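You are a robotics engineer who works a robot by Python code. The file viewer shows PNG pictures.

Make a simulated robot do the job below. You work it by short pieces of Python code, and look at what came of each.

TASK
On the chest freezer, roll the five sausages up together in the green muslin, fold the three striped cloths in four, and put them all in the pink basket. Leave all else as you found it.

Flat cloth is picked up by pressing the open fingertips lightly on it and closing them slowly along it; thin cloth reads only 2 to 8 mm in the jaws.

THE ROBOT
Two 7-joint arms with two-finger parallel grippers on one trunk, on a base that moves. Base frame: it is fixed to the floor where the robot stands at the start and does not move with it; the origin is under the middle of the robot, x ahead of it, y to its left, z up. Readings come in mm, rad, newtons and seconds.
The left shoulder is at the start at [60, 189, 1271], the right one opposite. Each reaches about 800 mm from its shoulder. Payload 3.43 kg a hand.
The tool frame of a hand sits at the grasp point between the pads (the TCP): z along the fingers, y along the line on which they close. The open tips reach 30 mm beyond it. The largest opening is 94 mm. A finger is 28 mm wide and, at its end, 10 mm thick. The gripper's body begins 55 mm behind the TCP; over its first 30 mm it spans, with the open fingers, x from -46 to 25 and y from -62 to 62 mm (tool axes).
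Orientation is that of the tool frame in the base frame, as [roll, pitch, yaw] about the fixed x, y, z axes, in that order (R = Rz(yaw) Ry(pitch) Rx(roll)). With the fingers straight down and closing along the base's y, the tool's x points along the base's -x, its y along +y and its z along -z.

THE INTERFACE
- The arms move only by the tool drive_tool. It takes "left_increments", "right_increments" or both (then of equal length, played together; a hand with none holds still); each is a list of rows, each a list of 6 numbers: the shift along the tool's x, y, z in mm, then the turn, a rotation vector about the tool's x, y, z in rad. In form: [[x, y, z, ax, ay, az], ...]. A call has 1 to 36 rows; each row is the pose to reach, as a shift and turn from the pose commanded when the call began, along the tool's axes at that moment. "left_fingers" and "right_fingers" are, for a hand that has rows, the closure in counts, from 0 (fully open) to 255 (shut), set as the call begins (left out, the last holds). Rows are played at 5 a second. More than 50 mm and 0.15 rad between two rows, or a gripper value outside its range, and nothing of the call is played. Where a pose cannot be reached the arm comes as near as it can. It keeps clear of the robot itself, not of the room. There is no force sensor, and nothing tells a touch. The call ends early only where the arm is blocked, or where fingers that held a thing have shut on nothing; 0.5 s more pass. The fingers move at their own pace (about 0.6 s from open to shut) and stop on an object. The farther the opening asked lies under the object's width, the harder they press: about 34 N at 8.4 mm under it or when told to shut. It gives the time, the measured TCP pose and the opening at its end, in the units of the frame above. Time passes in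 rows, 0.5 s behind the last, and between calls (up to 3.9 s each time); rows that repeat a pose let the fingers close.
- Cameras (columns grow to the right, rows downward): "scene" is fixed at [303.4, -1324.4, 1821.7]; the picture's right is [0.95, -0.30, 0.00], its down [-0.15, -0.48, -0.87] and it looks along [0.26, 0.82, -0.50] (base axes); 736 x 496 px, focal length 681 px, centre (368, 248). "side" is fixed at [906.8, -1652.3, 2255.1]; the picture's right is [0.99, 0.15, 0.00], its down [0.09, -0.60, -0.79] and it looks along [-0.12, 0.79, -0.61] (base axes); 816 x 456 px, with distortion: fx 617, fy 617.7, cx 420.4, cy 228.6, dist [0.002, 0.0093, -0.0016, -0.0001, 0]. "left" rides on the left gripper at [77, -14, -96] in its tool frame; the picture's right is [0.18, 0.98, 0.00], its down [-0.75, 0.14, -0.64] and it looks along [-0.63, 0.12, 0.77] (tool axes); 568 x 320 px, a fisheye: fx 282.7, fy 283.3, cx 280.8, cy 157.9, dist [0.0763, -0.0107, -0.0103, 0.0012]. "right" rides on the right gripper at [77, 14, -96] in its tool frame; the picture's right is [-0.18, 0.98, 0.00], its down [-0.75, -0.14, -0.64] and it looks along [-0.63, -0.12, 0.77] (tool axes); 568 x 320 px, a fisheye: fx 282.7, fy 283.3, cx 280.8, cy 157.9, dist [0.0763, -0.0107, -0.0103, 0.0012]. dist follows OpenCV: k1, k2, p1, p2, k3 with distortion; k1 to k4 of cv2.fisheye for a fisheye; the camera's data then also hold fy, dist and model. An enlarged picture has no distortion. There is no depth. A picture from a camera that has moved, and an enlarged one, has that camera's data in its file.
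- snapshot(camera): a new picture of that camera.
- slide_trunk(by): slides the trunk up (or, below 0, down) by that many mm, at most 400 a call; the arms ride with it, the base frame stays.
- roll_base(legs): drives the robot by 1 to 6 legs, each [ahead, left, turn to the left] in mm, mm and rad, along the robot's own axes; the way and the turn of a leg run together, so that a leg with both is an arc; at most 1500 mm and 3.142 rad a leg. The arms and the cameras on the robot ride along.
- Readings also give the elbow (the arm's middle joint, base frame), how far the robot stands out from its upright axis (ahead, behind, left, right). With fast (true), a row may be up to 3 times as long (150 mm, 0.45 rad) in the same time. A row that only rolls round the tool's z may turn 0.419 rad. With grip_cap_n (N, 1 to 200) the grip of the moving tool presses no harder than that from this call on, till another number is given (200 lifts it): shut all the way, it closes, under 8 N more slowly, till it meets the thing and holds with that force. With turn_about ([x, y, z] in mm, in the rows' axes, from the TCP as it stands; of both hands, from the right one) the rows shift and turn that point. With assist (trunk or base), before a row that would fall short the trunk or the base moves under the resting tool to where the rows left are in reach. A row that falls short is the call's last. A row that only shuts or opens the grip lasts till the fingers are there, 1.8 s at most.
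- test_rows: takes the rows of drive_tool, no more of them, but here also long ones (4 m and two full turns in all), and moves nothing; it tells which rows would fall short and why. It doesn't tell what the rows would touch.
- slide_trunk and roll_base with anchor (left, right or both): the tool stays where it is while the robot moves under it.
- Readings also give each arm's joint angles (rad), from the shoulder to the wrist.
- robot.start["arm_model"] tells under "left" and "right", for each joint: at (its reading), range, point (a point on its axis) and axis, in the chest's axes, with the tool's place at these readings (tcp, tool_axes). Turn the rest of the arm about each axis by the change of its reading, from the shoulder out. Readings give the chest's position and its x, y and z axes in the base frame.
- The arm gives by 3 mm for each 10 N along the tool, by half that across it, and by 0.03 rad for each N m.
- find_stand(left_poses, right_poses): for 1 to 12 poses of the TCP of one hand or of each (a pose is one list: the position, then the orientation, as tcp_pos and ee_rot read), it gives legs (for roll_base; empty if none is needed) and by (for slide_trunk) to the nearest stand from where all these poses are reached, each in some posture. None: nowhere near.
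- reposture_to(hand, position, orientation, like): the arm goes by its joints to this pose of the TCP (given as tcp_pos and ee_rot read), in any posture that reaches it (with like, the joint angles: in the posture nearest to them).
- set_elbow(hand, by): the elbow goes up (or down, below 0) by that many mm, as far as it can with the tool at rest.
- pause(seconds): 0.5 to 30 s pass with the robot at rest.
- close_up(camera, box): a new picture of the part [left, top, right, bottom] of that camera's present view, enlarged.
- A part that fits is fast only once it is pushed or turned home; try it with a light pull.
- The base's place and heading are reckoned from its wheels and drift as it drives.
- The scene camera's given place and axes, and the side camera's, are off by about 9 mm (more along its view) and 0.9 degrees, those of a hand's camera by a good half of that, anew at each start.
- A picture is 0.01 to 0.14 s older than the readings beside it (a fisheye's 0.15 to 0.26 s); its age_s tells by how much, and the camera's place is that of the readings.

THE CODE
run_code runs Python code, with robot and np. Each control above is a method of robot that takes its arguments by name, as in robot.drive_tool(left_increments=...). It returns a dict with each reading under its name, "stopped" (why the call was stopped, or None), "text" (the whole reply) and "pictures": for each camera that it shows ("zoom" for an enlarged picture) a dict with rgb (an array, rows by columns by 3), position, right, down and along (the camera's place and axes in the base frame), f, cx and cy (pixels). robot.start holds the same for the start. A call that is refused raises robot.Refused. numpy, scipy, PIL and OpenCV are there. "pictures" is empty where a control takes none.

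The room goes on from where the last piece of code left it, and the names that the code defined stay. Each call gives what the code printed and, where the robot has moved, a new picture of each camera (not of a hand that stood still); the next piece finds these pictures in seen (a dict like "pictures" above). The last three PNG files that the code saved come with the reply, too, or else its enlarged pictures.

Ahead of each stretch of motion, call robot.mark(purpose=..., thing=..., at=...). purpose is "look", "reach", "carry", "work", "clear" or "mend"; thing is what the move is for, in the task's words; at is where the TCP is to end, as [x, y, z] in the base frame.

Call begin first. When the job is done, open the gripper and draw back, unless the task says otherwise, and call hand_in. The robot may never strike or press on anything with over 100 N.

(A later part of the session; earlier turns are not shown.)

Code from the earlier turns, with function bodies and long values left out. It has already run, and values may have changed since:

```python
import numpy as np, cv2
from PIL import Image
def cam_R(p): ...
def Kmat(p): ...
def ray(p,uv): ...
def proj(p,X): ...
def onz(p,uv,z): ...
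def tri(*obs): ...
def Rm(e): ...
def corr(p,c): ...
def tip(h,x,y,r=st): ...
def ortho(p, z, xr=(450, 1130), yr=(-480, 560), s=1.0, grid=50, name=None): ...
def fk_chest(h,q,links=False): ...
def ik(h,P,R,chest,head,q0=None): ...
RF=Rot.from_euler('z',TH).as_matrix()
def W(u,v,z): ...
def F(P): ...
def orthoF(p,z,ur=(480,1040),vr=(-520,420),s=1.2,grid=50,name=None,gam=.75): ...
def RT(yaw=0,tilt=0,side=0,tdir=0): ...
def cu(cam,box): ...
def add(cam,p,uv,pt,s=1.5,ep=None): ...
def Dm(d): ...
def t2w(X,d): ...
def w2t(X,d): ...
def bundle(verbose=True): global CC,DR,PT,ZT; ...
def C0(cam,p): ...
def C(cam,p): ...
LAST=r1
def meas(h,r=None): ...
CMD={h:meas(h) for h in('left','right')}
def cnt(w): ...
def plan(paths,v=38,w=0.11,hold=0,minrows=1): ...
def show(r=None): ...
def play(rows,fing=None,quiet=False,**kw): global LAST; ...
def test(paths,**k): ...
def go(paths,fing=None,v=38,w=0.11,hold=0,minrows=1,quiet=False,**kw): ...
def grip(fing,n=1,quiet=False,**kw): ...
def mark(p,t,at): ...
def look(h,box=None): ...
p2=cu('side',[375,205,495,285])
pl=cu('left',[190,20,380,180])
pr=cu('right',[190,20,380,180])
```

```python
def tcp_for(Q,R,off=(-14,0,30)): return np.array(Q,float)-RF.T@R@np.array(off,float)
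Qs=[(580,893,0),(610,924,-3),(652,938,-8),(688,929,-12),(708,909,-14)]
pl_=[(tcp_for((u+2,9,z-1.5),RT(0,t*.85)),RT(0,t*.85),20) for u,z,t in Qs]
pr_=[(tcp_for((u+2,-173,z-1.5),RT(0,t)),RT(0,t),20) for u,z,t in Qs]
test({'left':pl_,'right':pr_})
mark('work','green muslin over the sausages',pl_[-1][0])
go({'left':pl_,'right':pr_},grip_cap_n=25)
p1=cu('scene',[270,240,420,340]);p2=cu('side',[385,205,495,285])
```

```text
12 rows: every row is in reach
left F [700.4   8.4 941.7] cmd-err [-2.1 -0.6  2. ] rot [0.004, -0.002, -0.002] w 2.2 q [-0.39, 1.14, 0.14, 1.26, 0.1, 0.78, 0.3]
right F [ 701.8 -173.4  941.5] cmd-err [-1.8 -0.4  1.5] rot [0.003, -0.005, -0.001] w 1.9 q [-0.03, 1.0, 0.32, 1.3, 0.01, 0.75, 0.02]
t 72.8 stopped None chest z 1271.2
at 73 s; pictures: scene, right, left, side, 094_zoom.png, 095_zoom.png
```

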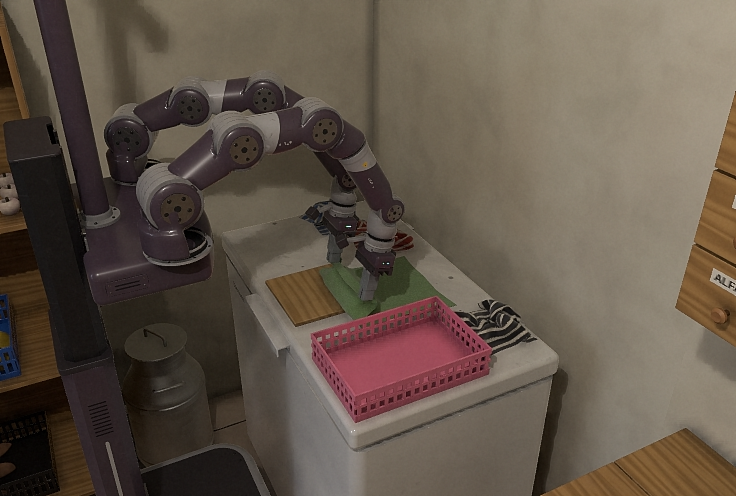

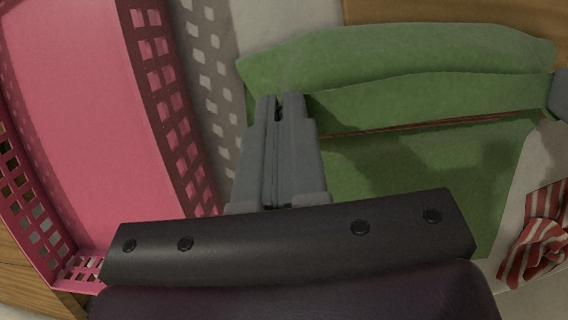

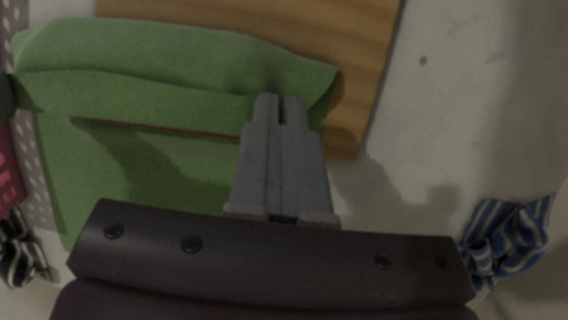

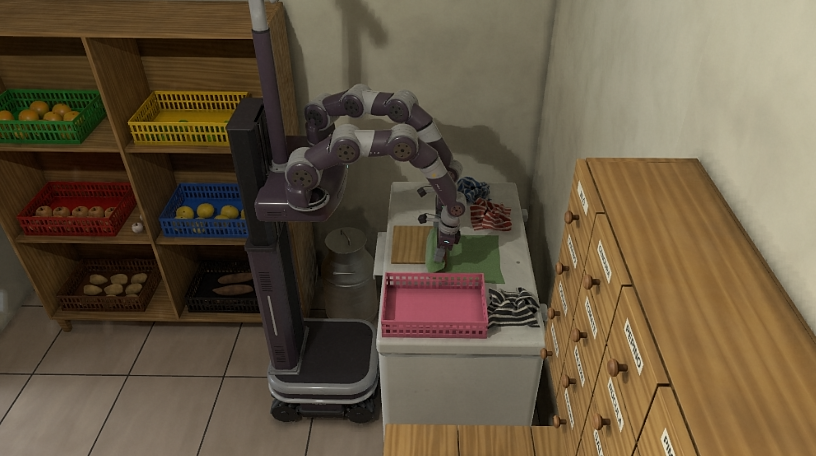

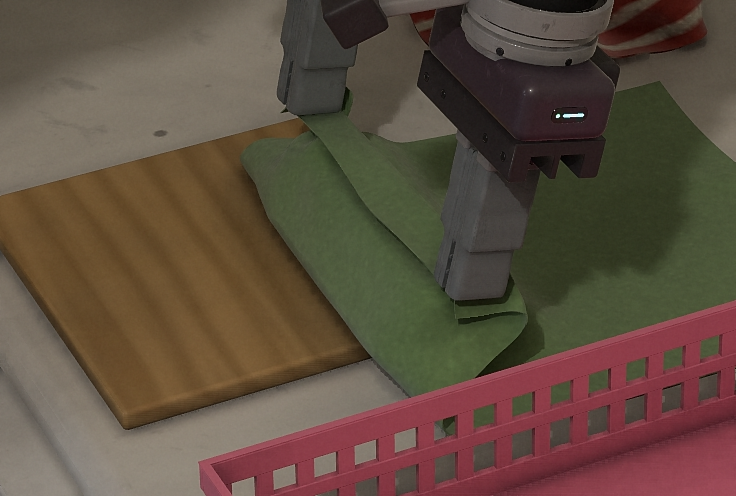

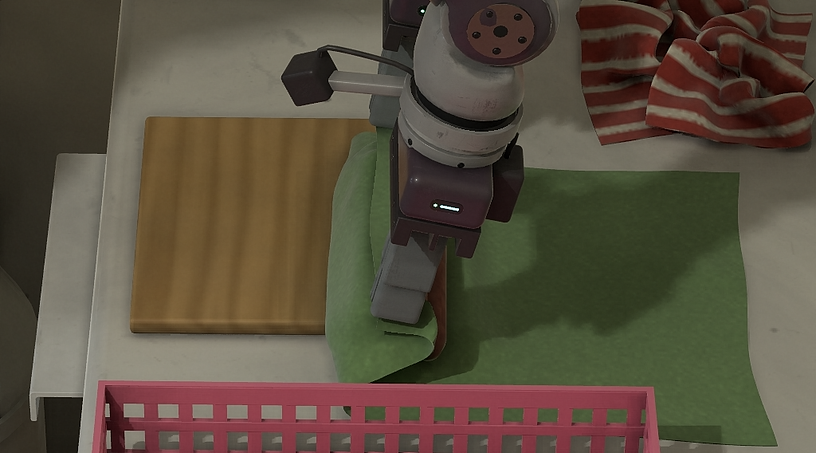

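```python
mark('clear','green muslin',(760,9,975))
grip({'left':26,'right':26},quiet=True)
go({'left':[((708,9,960),RT(0,-8),14),((760,9,975),RT(0,8),25)],'right':[((709,-173,960),RT(0,-10),14),((760,-180,975),RT(0,8),25)]},quiet=True)
mark('reach','far edge of the green muslin',(905,8,905))
Rt=RT(0,30)
PL=tcp_for((908,7,875),Rt,(14,0,30));PR=tcp_for((908,-197,875),Rt,(14,0,30))
test({'left':[((850,8,945),RT(0,25)),(PL,Rt)],'right':[((850,-194,945),RT(0,25)),(PR,Rt)]})
p1=cu('scene',[270,240,420,340]);p2=cu('side',[385,205,495,285])
```

```text
6 rows: every row is in reach
at 75 s; pictures: scene, right, left, side, 100_zoom.png, 101_zoom.png
```

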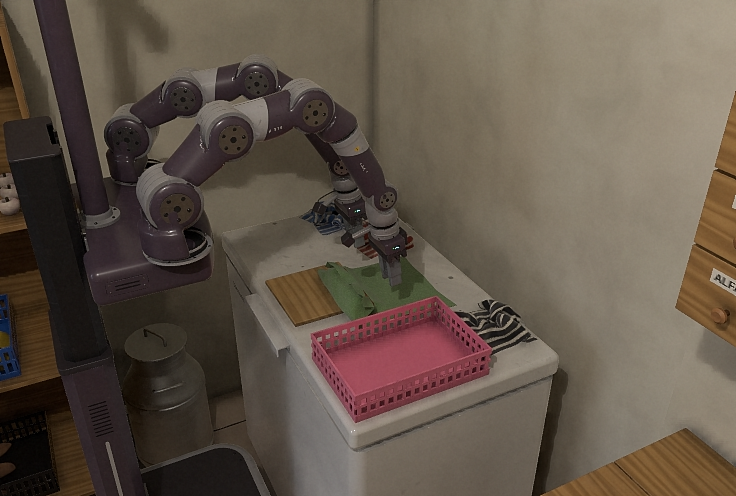

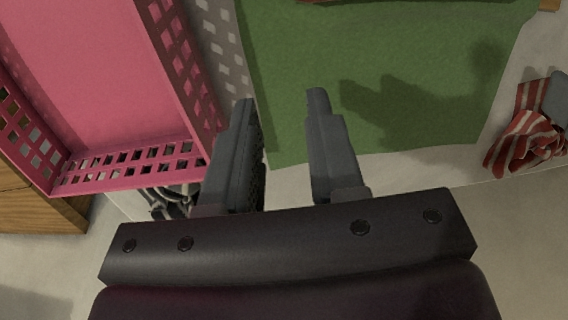

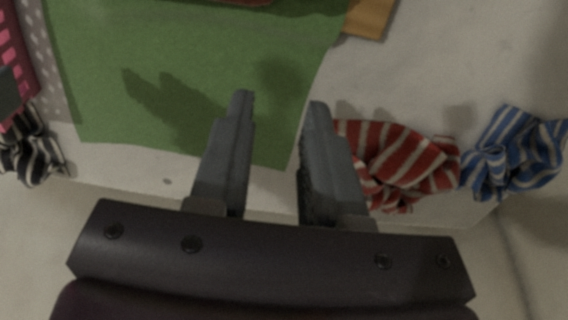

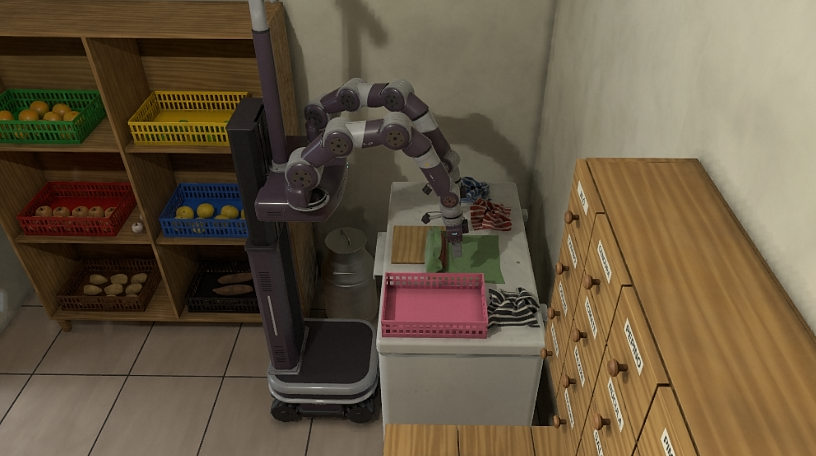

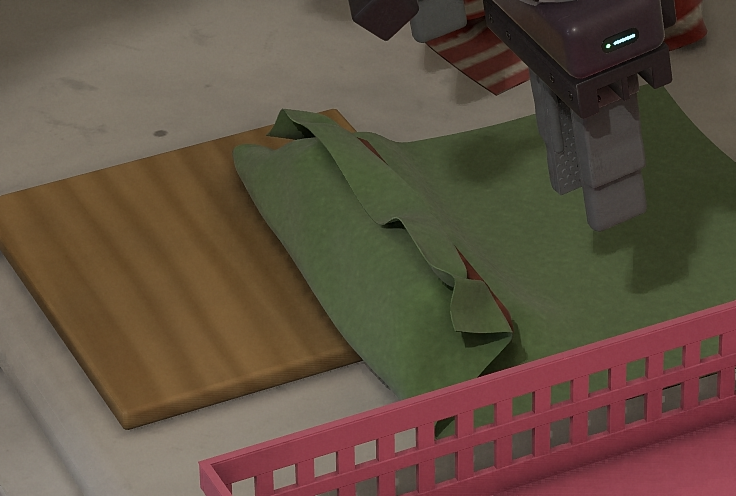

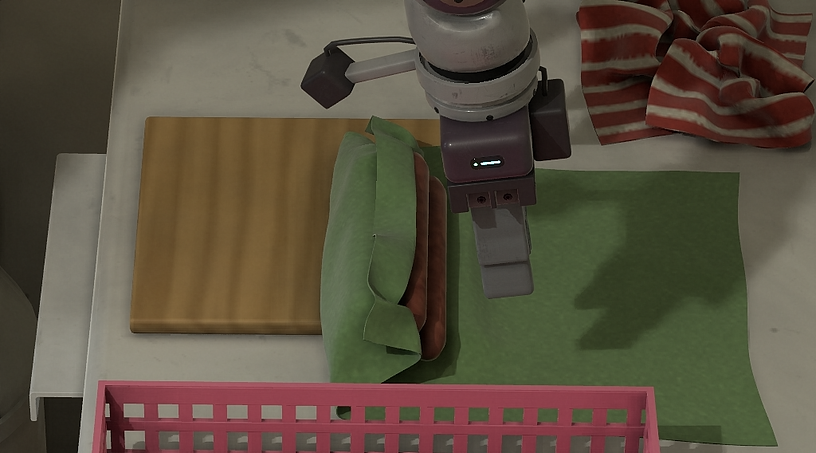

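```python
a,b=C('scene',p1),C('side',p2)
for n,u1,u2 in [('notch',(397,221),(373,237)),('e2',(455,281),(378,297)),('cornerR',(457,332),(364,342)),('cornerL',(282,110),(372,117)),('foldR',(511,333),(421,353)),('tubeL',(238,146),(347,132))]:
    X,e=tri((a,u1),(b,u2));print(n,F(X),e)
q1=cu('scene',[310,255,390,325]);q2=cu('side',[410,222,470,278])
```

```text
notch [ 682.5 -122.7  920.9] [0.4, 0.4]
e2 [ 685.3 -179.4  920.4] [1.2, 1.2]
cornerR [ 676.9 -199.3  904.5] [0.3, 0.3]
cornerL [682.5  14.8 908.1] [0.1, 0.1]
foldR [ 711.1 -188.6  886.4] [0.0, 0.0]
tubeL [666.8  39.1 877. ] [0.1, 0.1]
at 75 s; pictures: 103_zoom.png, 104_zoom.png
```

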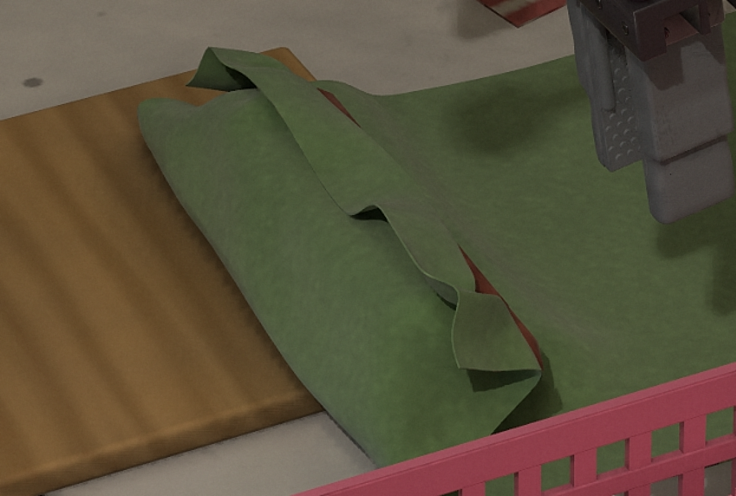

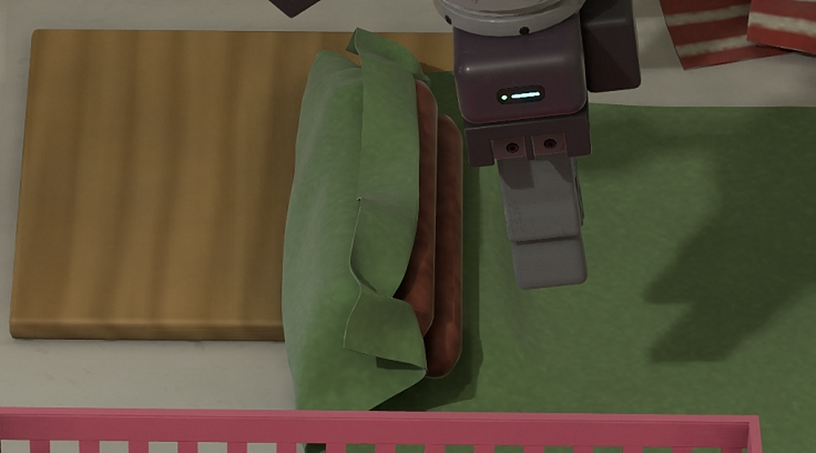

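```python
def sweep(v,t):
    R=RT(0,t)
    return [(tcp_for((690,v,945),R),R,38),(tcp_for((668,v,918),R),R,22),(tcp_for((673,v,906),R),R,10),(tcp_for((703,v,905.5),R),R,10),(tcp_for((737,v,895),R),R,10),(tcp_for((765,v,915),RT(0,0)),RT(0,0),20),((790,v,960),RT(0,15),30)]
pa={'left':sweep(-12,-9),'right':sweep(-158,-10)}
test(pa)
mark('work','hem of the green muslin',pa['left'][4][0])
go(pa,fing={'left':60,'right':60})
q1=cu('scene',[310,255,390,325]);q2=cu('side',[410,222,470,278])
```

```text
18 rows: every row is in reach
left F [787.7 -12.7 962.1] cmd-err [-2.3 -0.7  2.1] rot [0.003, -0.001, -0.005] w 60.2 q [-0.43, 1.07, 0.22, 1.24, -0.29, 0.4, 0.68]
right F [ 788.  -158.8  961.5] cmd-err [-2.  -0.8  1.5] rot [0.003, -0.003, 0.001] w 60.2 q [-0.06, 0.88, 0.42, 1.35, -0.06, 0.23, 0.12]
t 79.5 stopped None chest z 1271.2
at 79 s; pictures: scene, right, left, side, 107_zoom.png, 108_zoom.png
```

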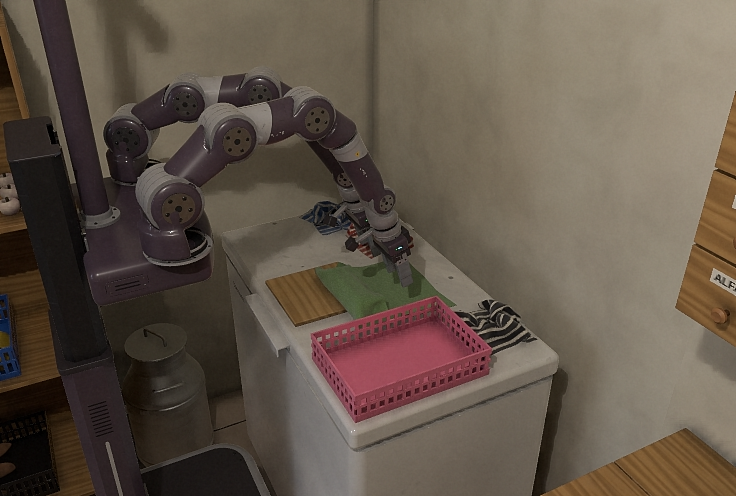

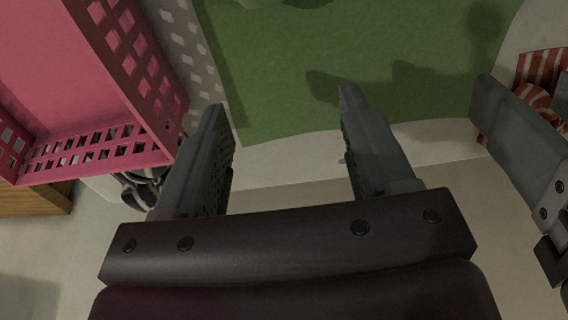

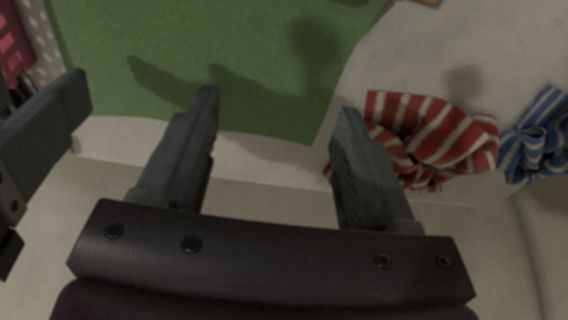

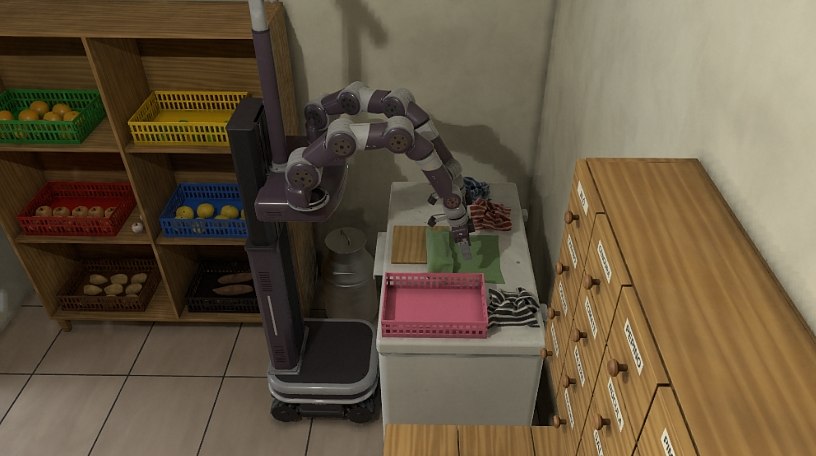

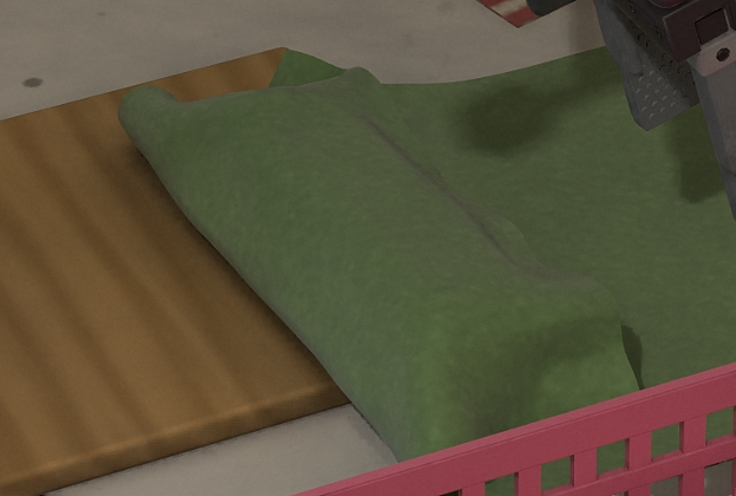

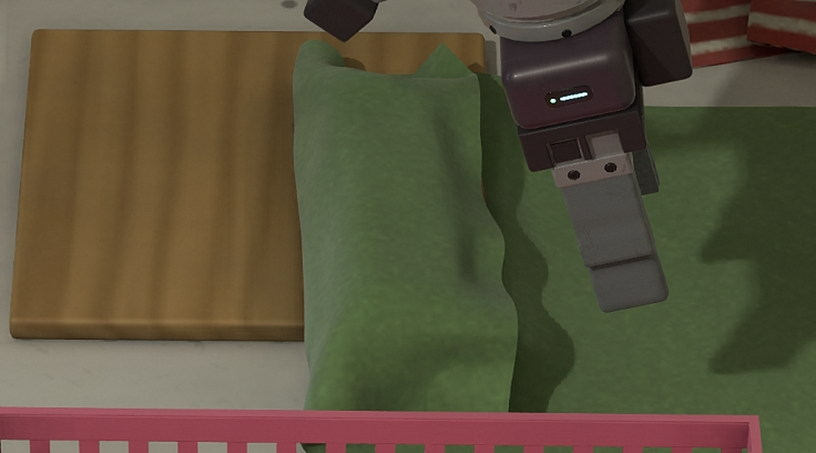

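```python
def snap(c): return C(c,robot.snapshot(camera=c)['pictures'][c])
ZT=848.5
orthoF(snap('left'),848,ur=(760,980),vr=(-260,80),s=2.5,grid=20,name='o1.png');
orthoF(snap('right'),848,ur=(760,980),vr=(-260,80),s=2.5,grid=20,name='o2.png');
orthoF(C('side',cu('side',[410,215,520,295])),848,ur=(620,980),vr=(-260,120),s=2,grid=20,name='o3.png');
```

```text
at 79 s; pictures: o1.png, o2.png, o3.png
```

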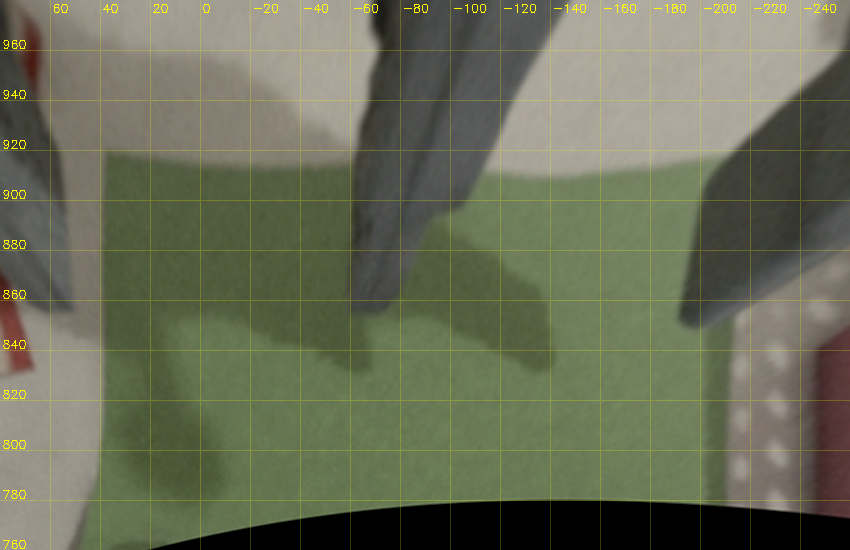

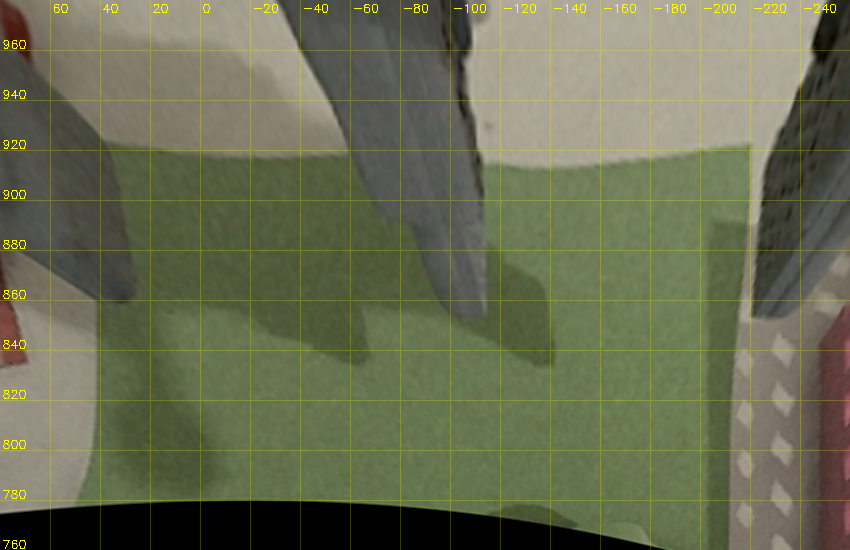

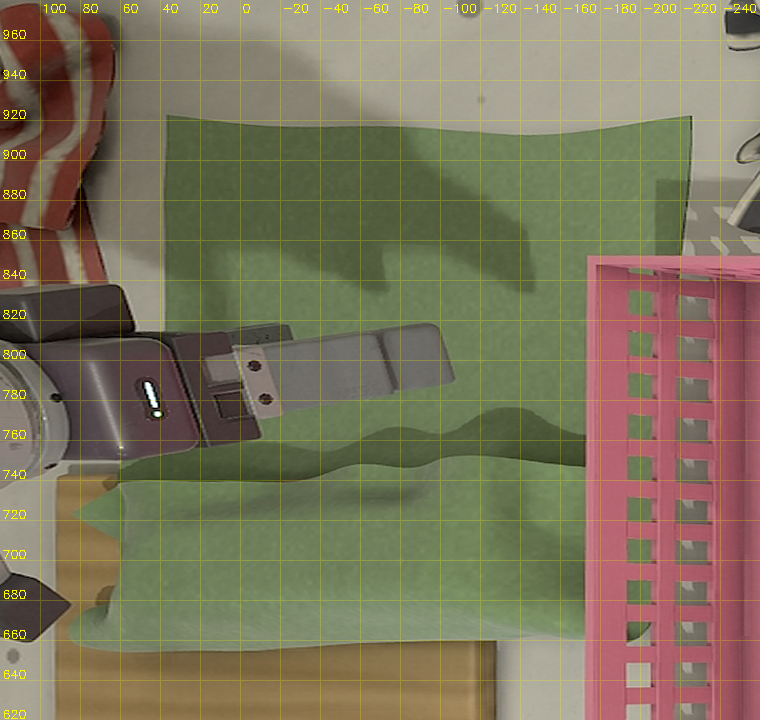

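```python
Rt=RT(0,30);NC=(14,0,30)
pa={h:[(tcp_for((895,v,885),Rt,NC),Rt),(tcp_for((907,v,858),Rt,NC),Rt,15),(tcp_for((908,v,846.5),Rt,NC),Rt,6)] for h,v in(('left',13),('right',-194))}
test(pa)
mark('reach','far edge of the green muslin',pa['left'][-1][0])
go(pa,fing={'left':38,'right':38})
pl=cu('left',[190,20,380,180]);pr=cu('right',[190,20,380,180])
```

```text
9 rows: every row is in reach
left F [903.8  11.4 881.6] cmd-err [-1.4 -1.6  2.1] rot [0.003, -0.001, -0.002] w 39.0 q [-0.34, 1.63, 0.03, 0.62, -0.46, 0.39, 0.73]
right F [ 903.6 -194.1  881.7] cmd-err [-1.6 -0.1  2.2] rot [-0.001, 0.004, 0.001] w 36.2 q [0.01, 1.41, 0.24, 0.8, 0.05, 0.16, -0.06]
t 82.9 stopped None chest z 1271.2
at 83 s; pictures: scene, right, left, side, 115_zoom.png, 116_zoom.png
```

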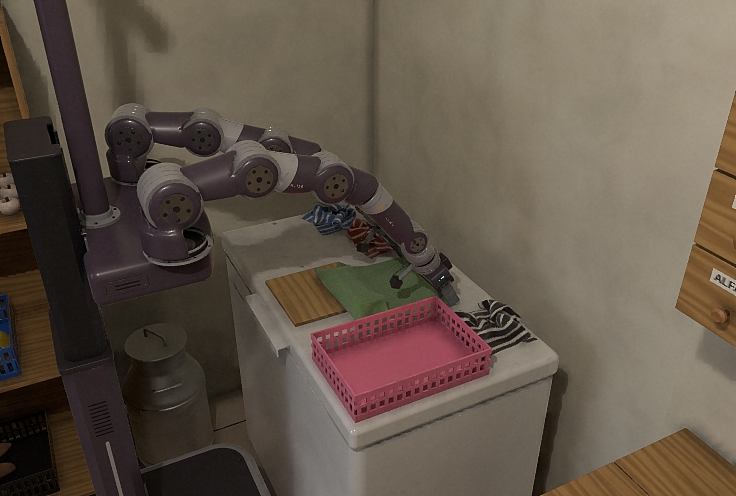

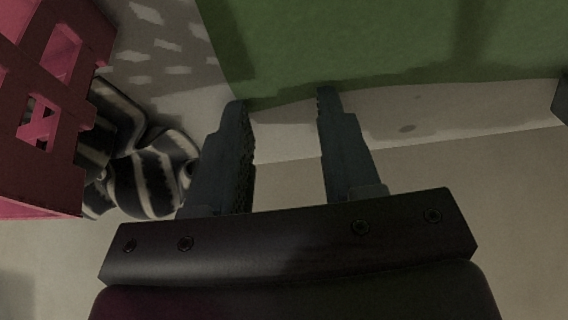

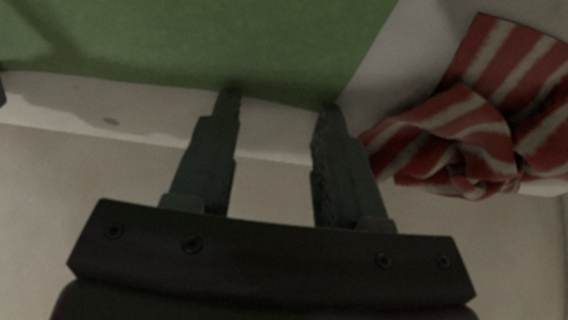

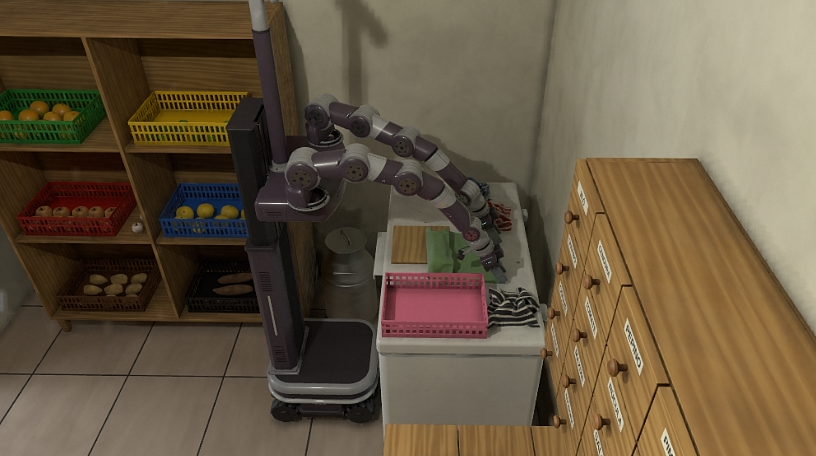

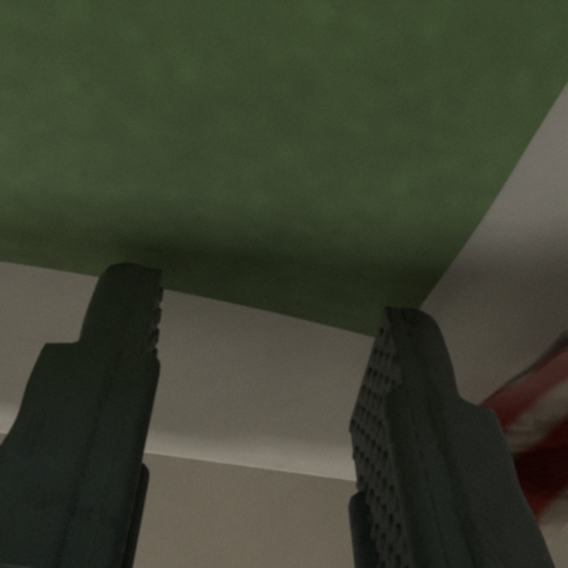

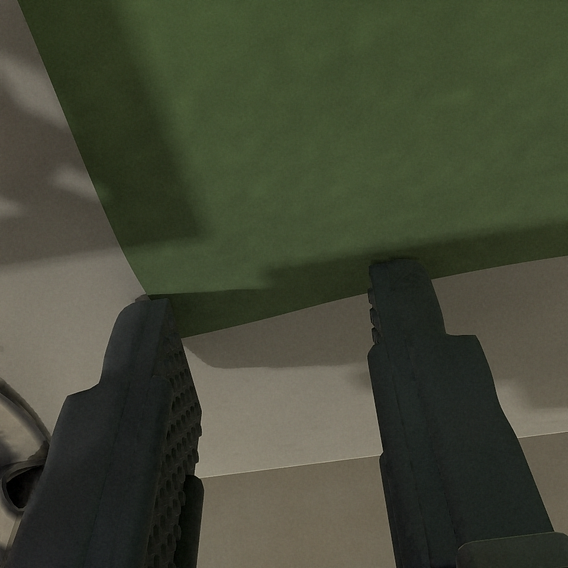

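```python
go({'left':[(tcp_for((906,13,843),Rt,NC),Rt,6)],'right':[(tcp_for((906,-194,843.5),Rt,NC),Rt,6)]})
```

```text
left F [901.2  11.6 878.9] cmd-err [-2.  -1.4  2.9] rot [0.003, -0.003, -0.002] w 36.2 q [-0.34, 1.63, 0.04, 0.63, -0.48, 0.38, 0.74]
right F [ 902.3 -194.3  881.3] cmd-err [-0.8 -0.3  4.8] rot [0.005, -0.005, -0.001] w 36.2 q [0.02, 1.41, 0.25, 0.81, 0.08, 0.14, -0.09]
t 83.9 stopped None chest z 1271.2
at 84 s; pictures: scene, side
```

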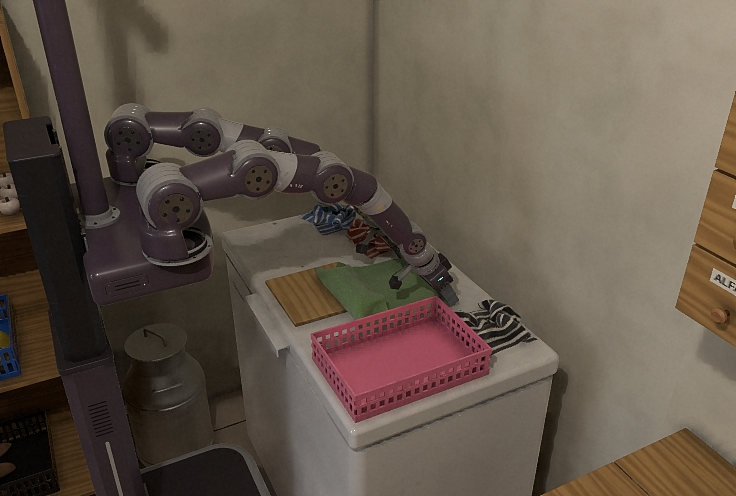

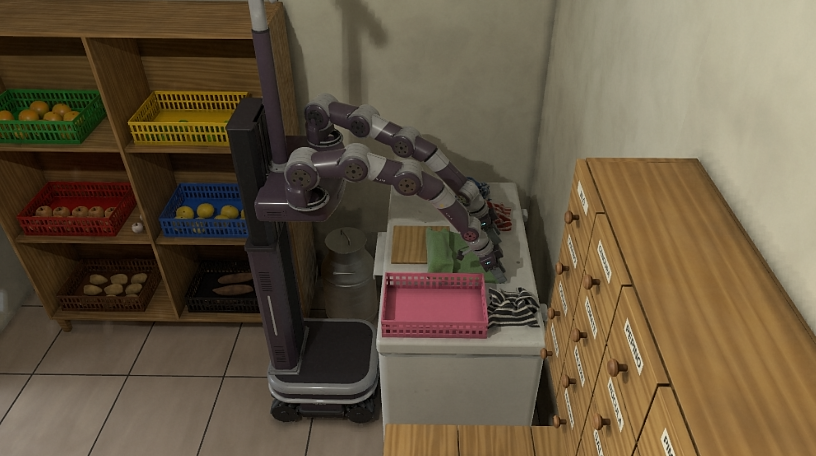

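```python
mark('work','green muslin',tcp_for((906,5,841.5),Rt,NC))
go({'left':[(tcp_for((906,12,841.5),Rt,NC),Rt),(tcp_for((906,5,841.5),Rt,NC),Rt,2.5)],'right':[(tcp_for((906,-193,844),Rt,NC),Rt),(tcp_for((906,-186,844),Rt,NC),Rt,2.5)]},fing={'left':0,'right':0},grip_cap_n=14,hold=3)
pl=cu('left',[190,20,380,180]);pr=cu('right',[190,20,380,180]);p2=cu('side',[440,225,520,290])
```

```text
left F [900.7   1.3 878.8] cmd-err [-2.4 -3.7  4.3] rot [-0.006, -0.007, -0.007] w 1.9 q [-0.35, 1.66, 0.02, 0.6, -0.46, 0.39, 0.74]
right F [ 901.8 -184.8  881.5] cmd-err [-1.4  1.2  4.5] rot [0.006, -0.006, -0.004] w 1.9 q [-0.0, 1.41, 0.24, 0.82, 0.02, 0.14, -0.01]
t 85.9 stopped None chest z 1271.1
at 86 s; pictures: scene, right, left, side, 121_zoom.png, 122_zoom.png, 123_zoom.png
```

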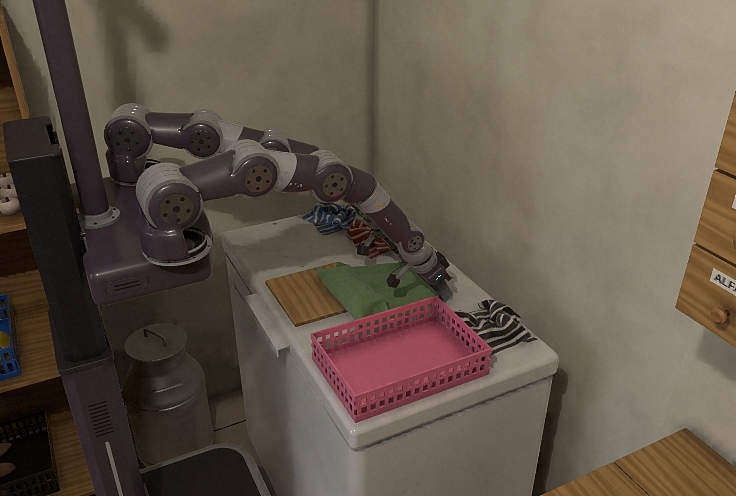

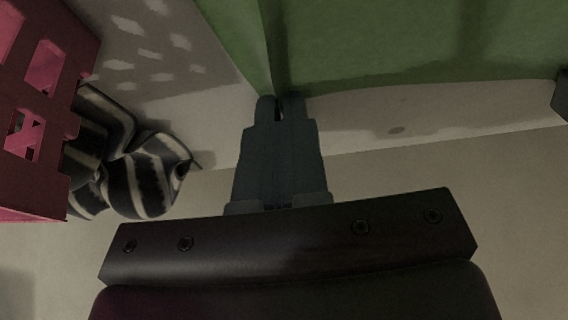

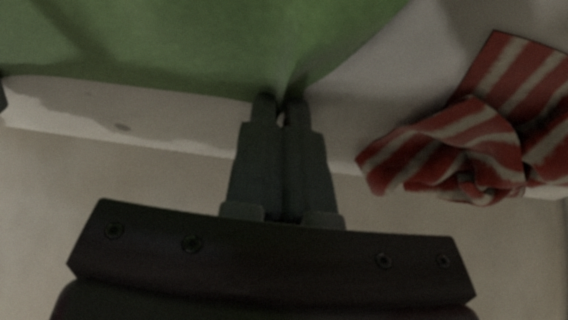

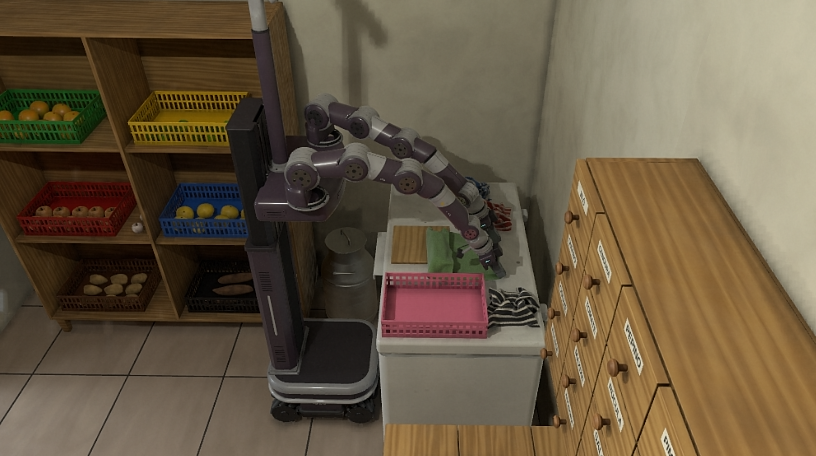

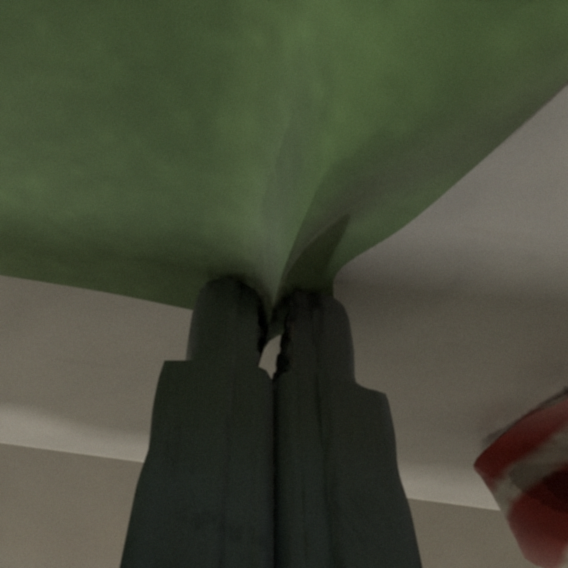

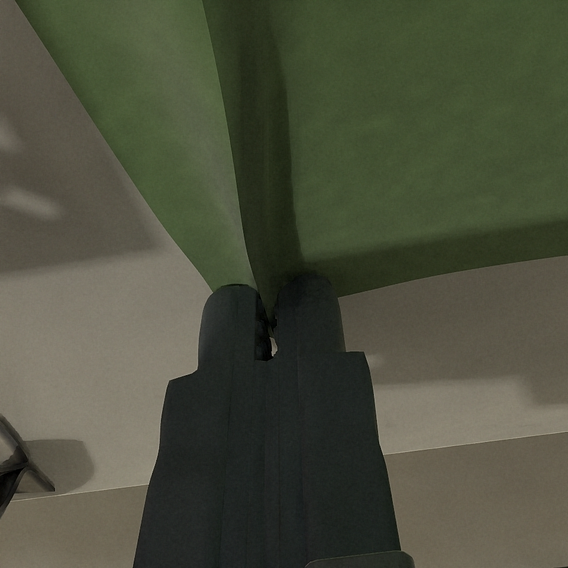

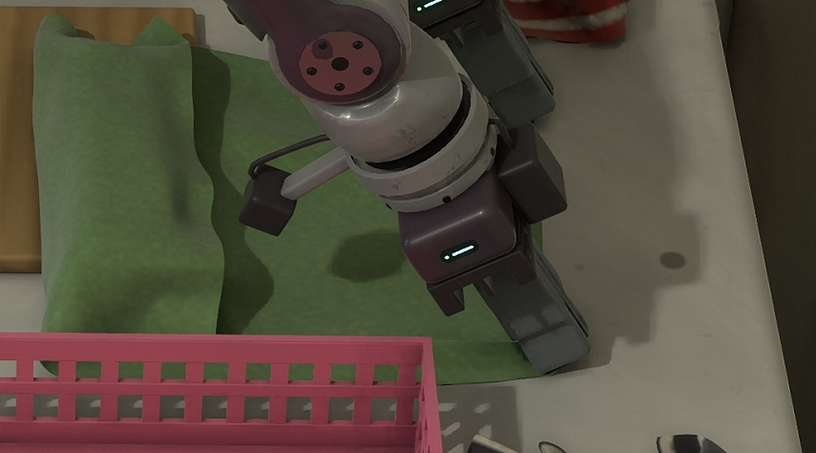

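```python
Qs=[(885,890,32),(835,955,36),(770,1000,42),(700,1018,46),(635,995,50),(592,945,52),(582,905,52),(596,866,52)]
pa={h:[(tcp_for((u+2,v+dv*min(1,i/4),z-2),RT(0,t),NC),RT(0,t),28 if i<6 else 15) for i,(u,z,t) in enumerate(Qs)] for h,v,dv in(('left',4,4),('right',-186,4))}
test(pa)
mark('work','green muslin round the sausages',pa['left'][-1][0])
go(pa,grip_cap_n=25)
p1=cu('scene',[270,240,420,340]);p2=cu('side',[385,205,495,285])
```

```text
22 rows: left hand would fall short: row 15, 16, 17, 18, 19, 20, 21, 22 (row 15: the arm would meet the robot's body; short by 5.0 mm and 0.0 rad; another posture of the arm reaches the last pose; with assist the robot looks for a place from which the rows are in reach)
right hand would fall short: row 16, 17, 18, 19, 20, 21, 22 (row 16: the arm would meet the robot's body; short by 23.0 mm and 0.0 rad; another posture of the arm reaches the last pose; with assist the robot looks for a place from which the rows are in reach)
left F [591.3   6.9 997.3] cmd-err [  8.4  -1.1 103.8] rot [-0.001, 0.007, -0.007] w 1.9 q [-0.92, -0.04, 1.64, 1.37, -2.12, 0.81, 2.96]
right F [ 588.1 -182.   993.3] cmd-err [ 5.2 -0.  99.8] rot [0.003, 0.009, 0.001] w 1.9 q [-0.03, 0.48, 1.07, 2.08, 0.02, -1.38, 0.02]
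t 89.4 stopped None chest z 1267.3
at 89 s; pictures: scene, right, left, side, 127_zoom.png, 128_zoom.png
```

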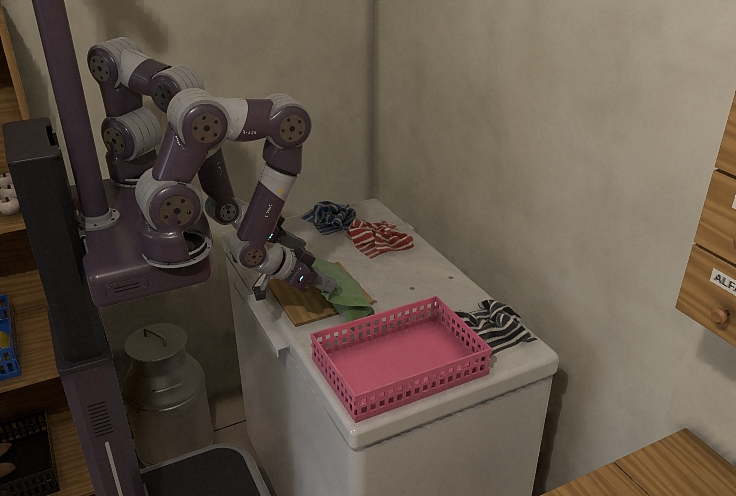

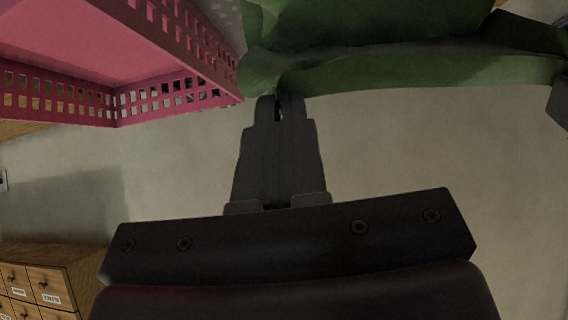

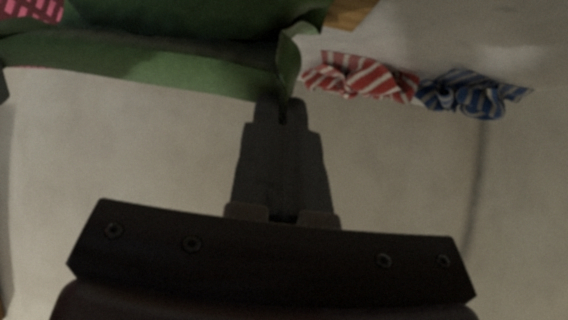

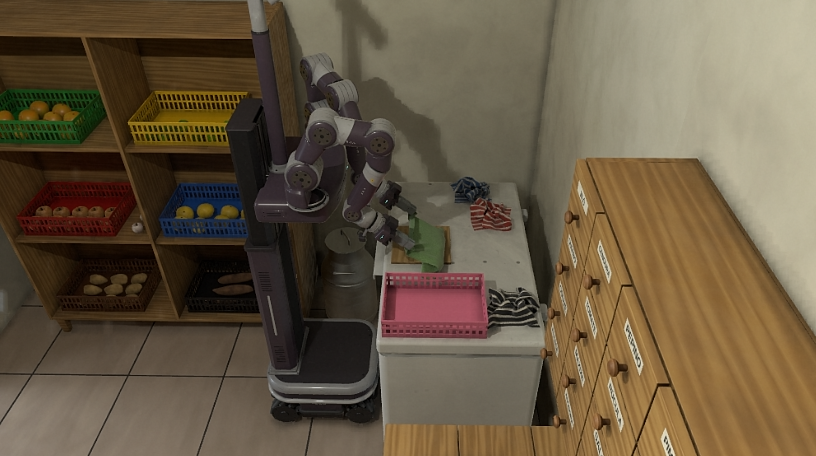

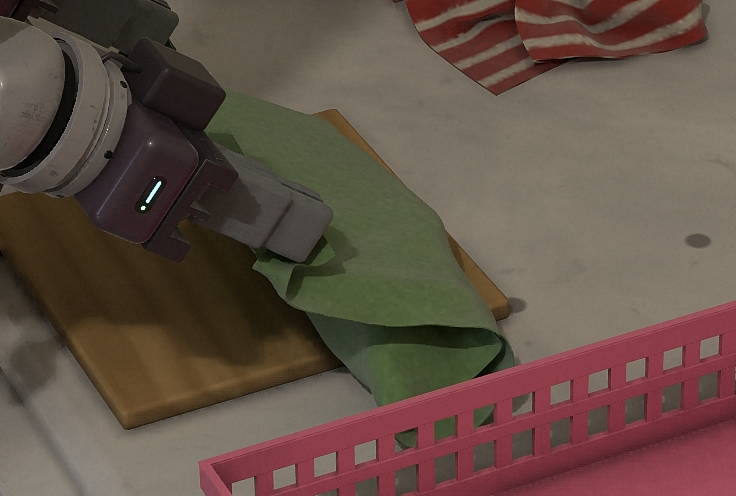

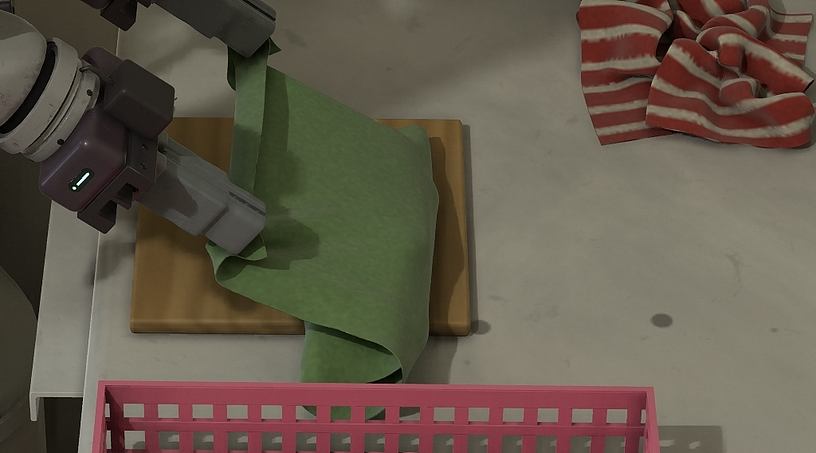

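```python
print(LAST['text'])
OFF=W(-2,-0.6,1.5)
def resync(hs=('left','right')):
    for h in hs:
        P,R=meas(h);CMD[h]=(P-OFF,R)
resync()
def okrows(rows):
    t=robot.test_rows(**{h+'_increments':np.round(x,4).tolist() for h,x in rows.items()})
    return t['text'].startswith('every row is in reach'),t['text']
def go(paths,fing=None,v=38,w=0.11,hold=0,minrows=1,quiet=False,force=False,**kw):
    rows=plan(paths,v,w,hold,minrows)
    ok,txt=okrows(rows)
    if not ok and not force: raise RuntimeError('not played: '+txt)
    r=play(rows,fing,quiet,**kw)
    bad=[h for h in rows if np.linalg.norm(meas(h)[0]-CMD[h][0])>12]
    if r['stopped'] or bad:
        print(r['text']);resync(list(rows));raise RuntimeError('stopped or short')
    return r
for h in CMD: print(h,F(CMD[h][0]+CMD[h][1]@np.array(NC,float)))
for t in (45,40,35):
    Qs=[(598,945,(t+50)/2),(588,910,t),(598,868,t)]
    pa={h:[(tcp_for((u+2,v,z-2),RT(0,tt),NC),RT(0,tt),16) for u,z,tt in Qs] for h,v in(('left',8),('right',-182))}
    print(t);test(pa)
```

```text
time_s: 89.4
left_tcp_pos: [584.3, 91.2, 997.3]
left_ee_rot: [-3.14, 0.901, -3.004]
left_width: 1.9
left_joint angles: [-0.915, -0.035, 1.637, 1.374, -2.115, 0.806, 2.962]
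left_elbow: [367.0, 124.9, 1385.8]
left hand out of reach, approached as far as the arm can: row 15 (row 15: the arm would meet the robot's body; short by 5.0 mm and 0.0 rad)
right_tcp_pos: [608.1, -96.3, 993.3]
right_ee_rot: [3.136, 0.899, -3.002]
right_width: 1.9
right_joint angles: [-0.031, 0.478, 1.066, 2.077, 0.021, -1.381, 0.016]
right_elbow: [541.0, -103.2, 1377.9]
left joints allow a turn about the tool's z of: [6.109, 0.0]
right joints allow a turn about the tool's z of: [2.967, -2.967]
trunk travel left (down, up): [-843.0, 147.0]
robot x, y, heading: [223.9, 36.7, 0.142]
stands out: [400.0, 250.0, 280.0, 260.0]
chest position: [227.2, 34.9, 1267.3]
chest axes: [[0.9899, 0.1418, -0.0011], [-0.1418, 0.9899, 0.0006], [0.0012, -0.0005, 1.0]]
left [608.2   7.4 966.2]
right [ 604.9 -181.3  962.2]
45
8 rows: left hand would fall short: row 6, 7, 8 (row 6: joint 3, 7 at its end (1 is at the shoulder); short by 9.0 mm and 0.017 rad; another posture of the arm reaches the last pose; with assist the robot looks for a place from which the rows are in reach)
40
8 rows: every row is in reach
35
8 rows: every row is in reach
at 90 s; pictures: scene, side
```

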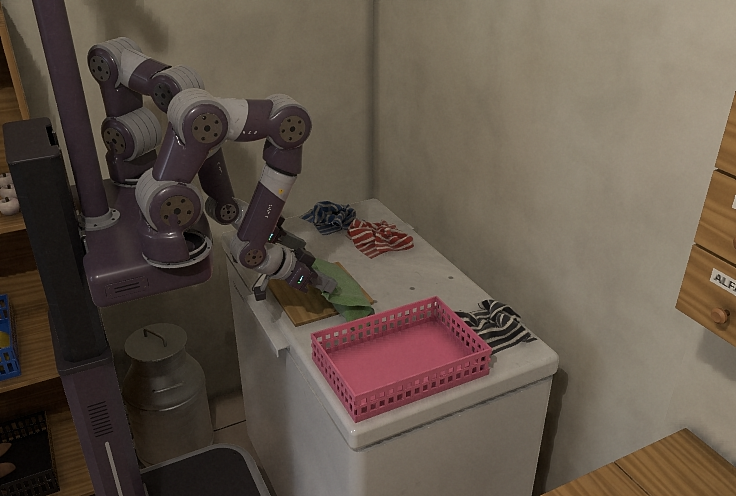

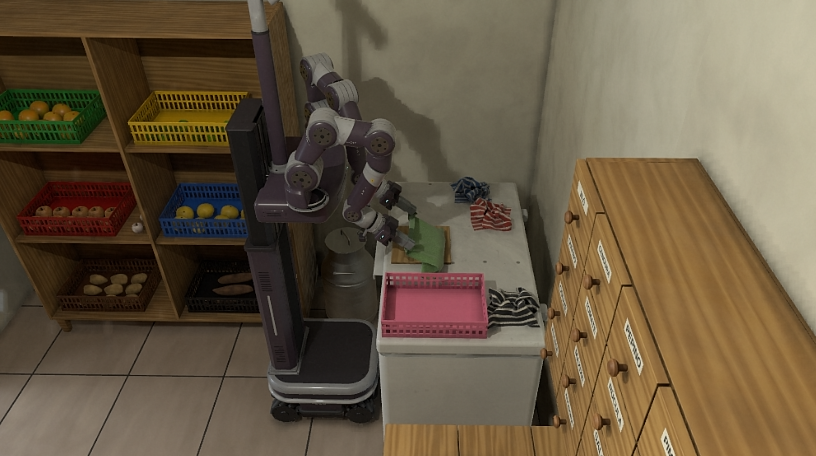

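```python
Qs=[(590,940,44),(578,906,38),(590,867,38)]
pa={h:[(tcp_for((u+2,v,z-2),RT(0,tt),NC),RT(0,tt),14) for u,z,tt in Qs] for h,v in(('left',8),('right',-182))}
mark('work','green muslin round the sausages',pa['left'][-1][0])
go(pa)
p1=cu('scene',[270,240,420,340]);p2=cu('side',[385,205,495,285])
```

```text
left F [582.    7.8 899.1] cmd-err [-2.6 -0.2  1.8] rot [-0.003, 0.001, 0.003] w 1.9 q [-0.83, 0.36, 1.6, 1.09, -2.22, 0.61, 3.03]
right F [ 582.5 -182.   898.4] cmd-err [-2.1 -0.   1.1] rot [0.001, -0.002, -0.005] w 1.9 q [-0.03, 0.77, 1.02, 1.82, 0.02, -1.13, 0.02]
t 92.1 stopped None chest z 1271.2
at 92 s; pictures: scene, right, left, side, 136_zoom.png, 137_zoom.png
```

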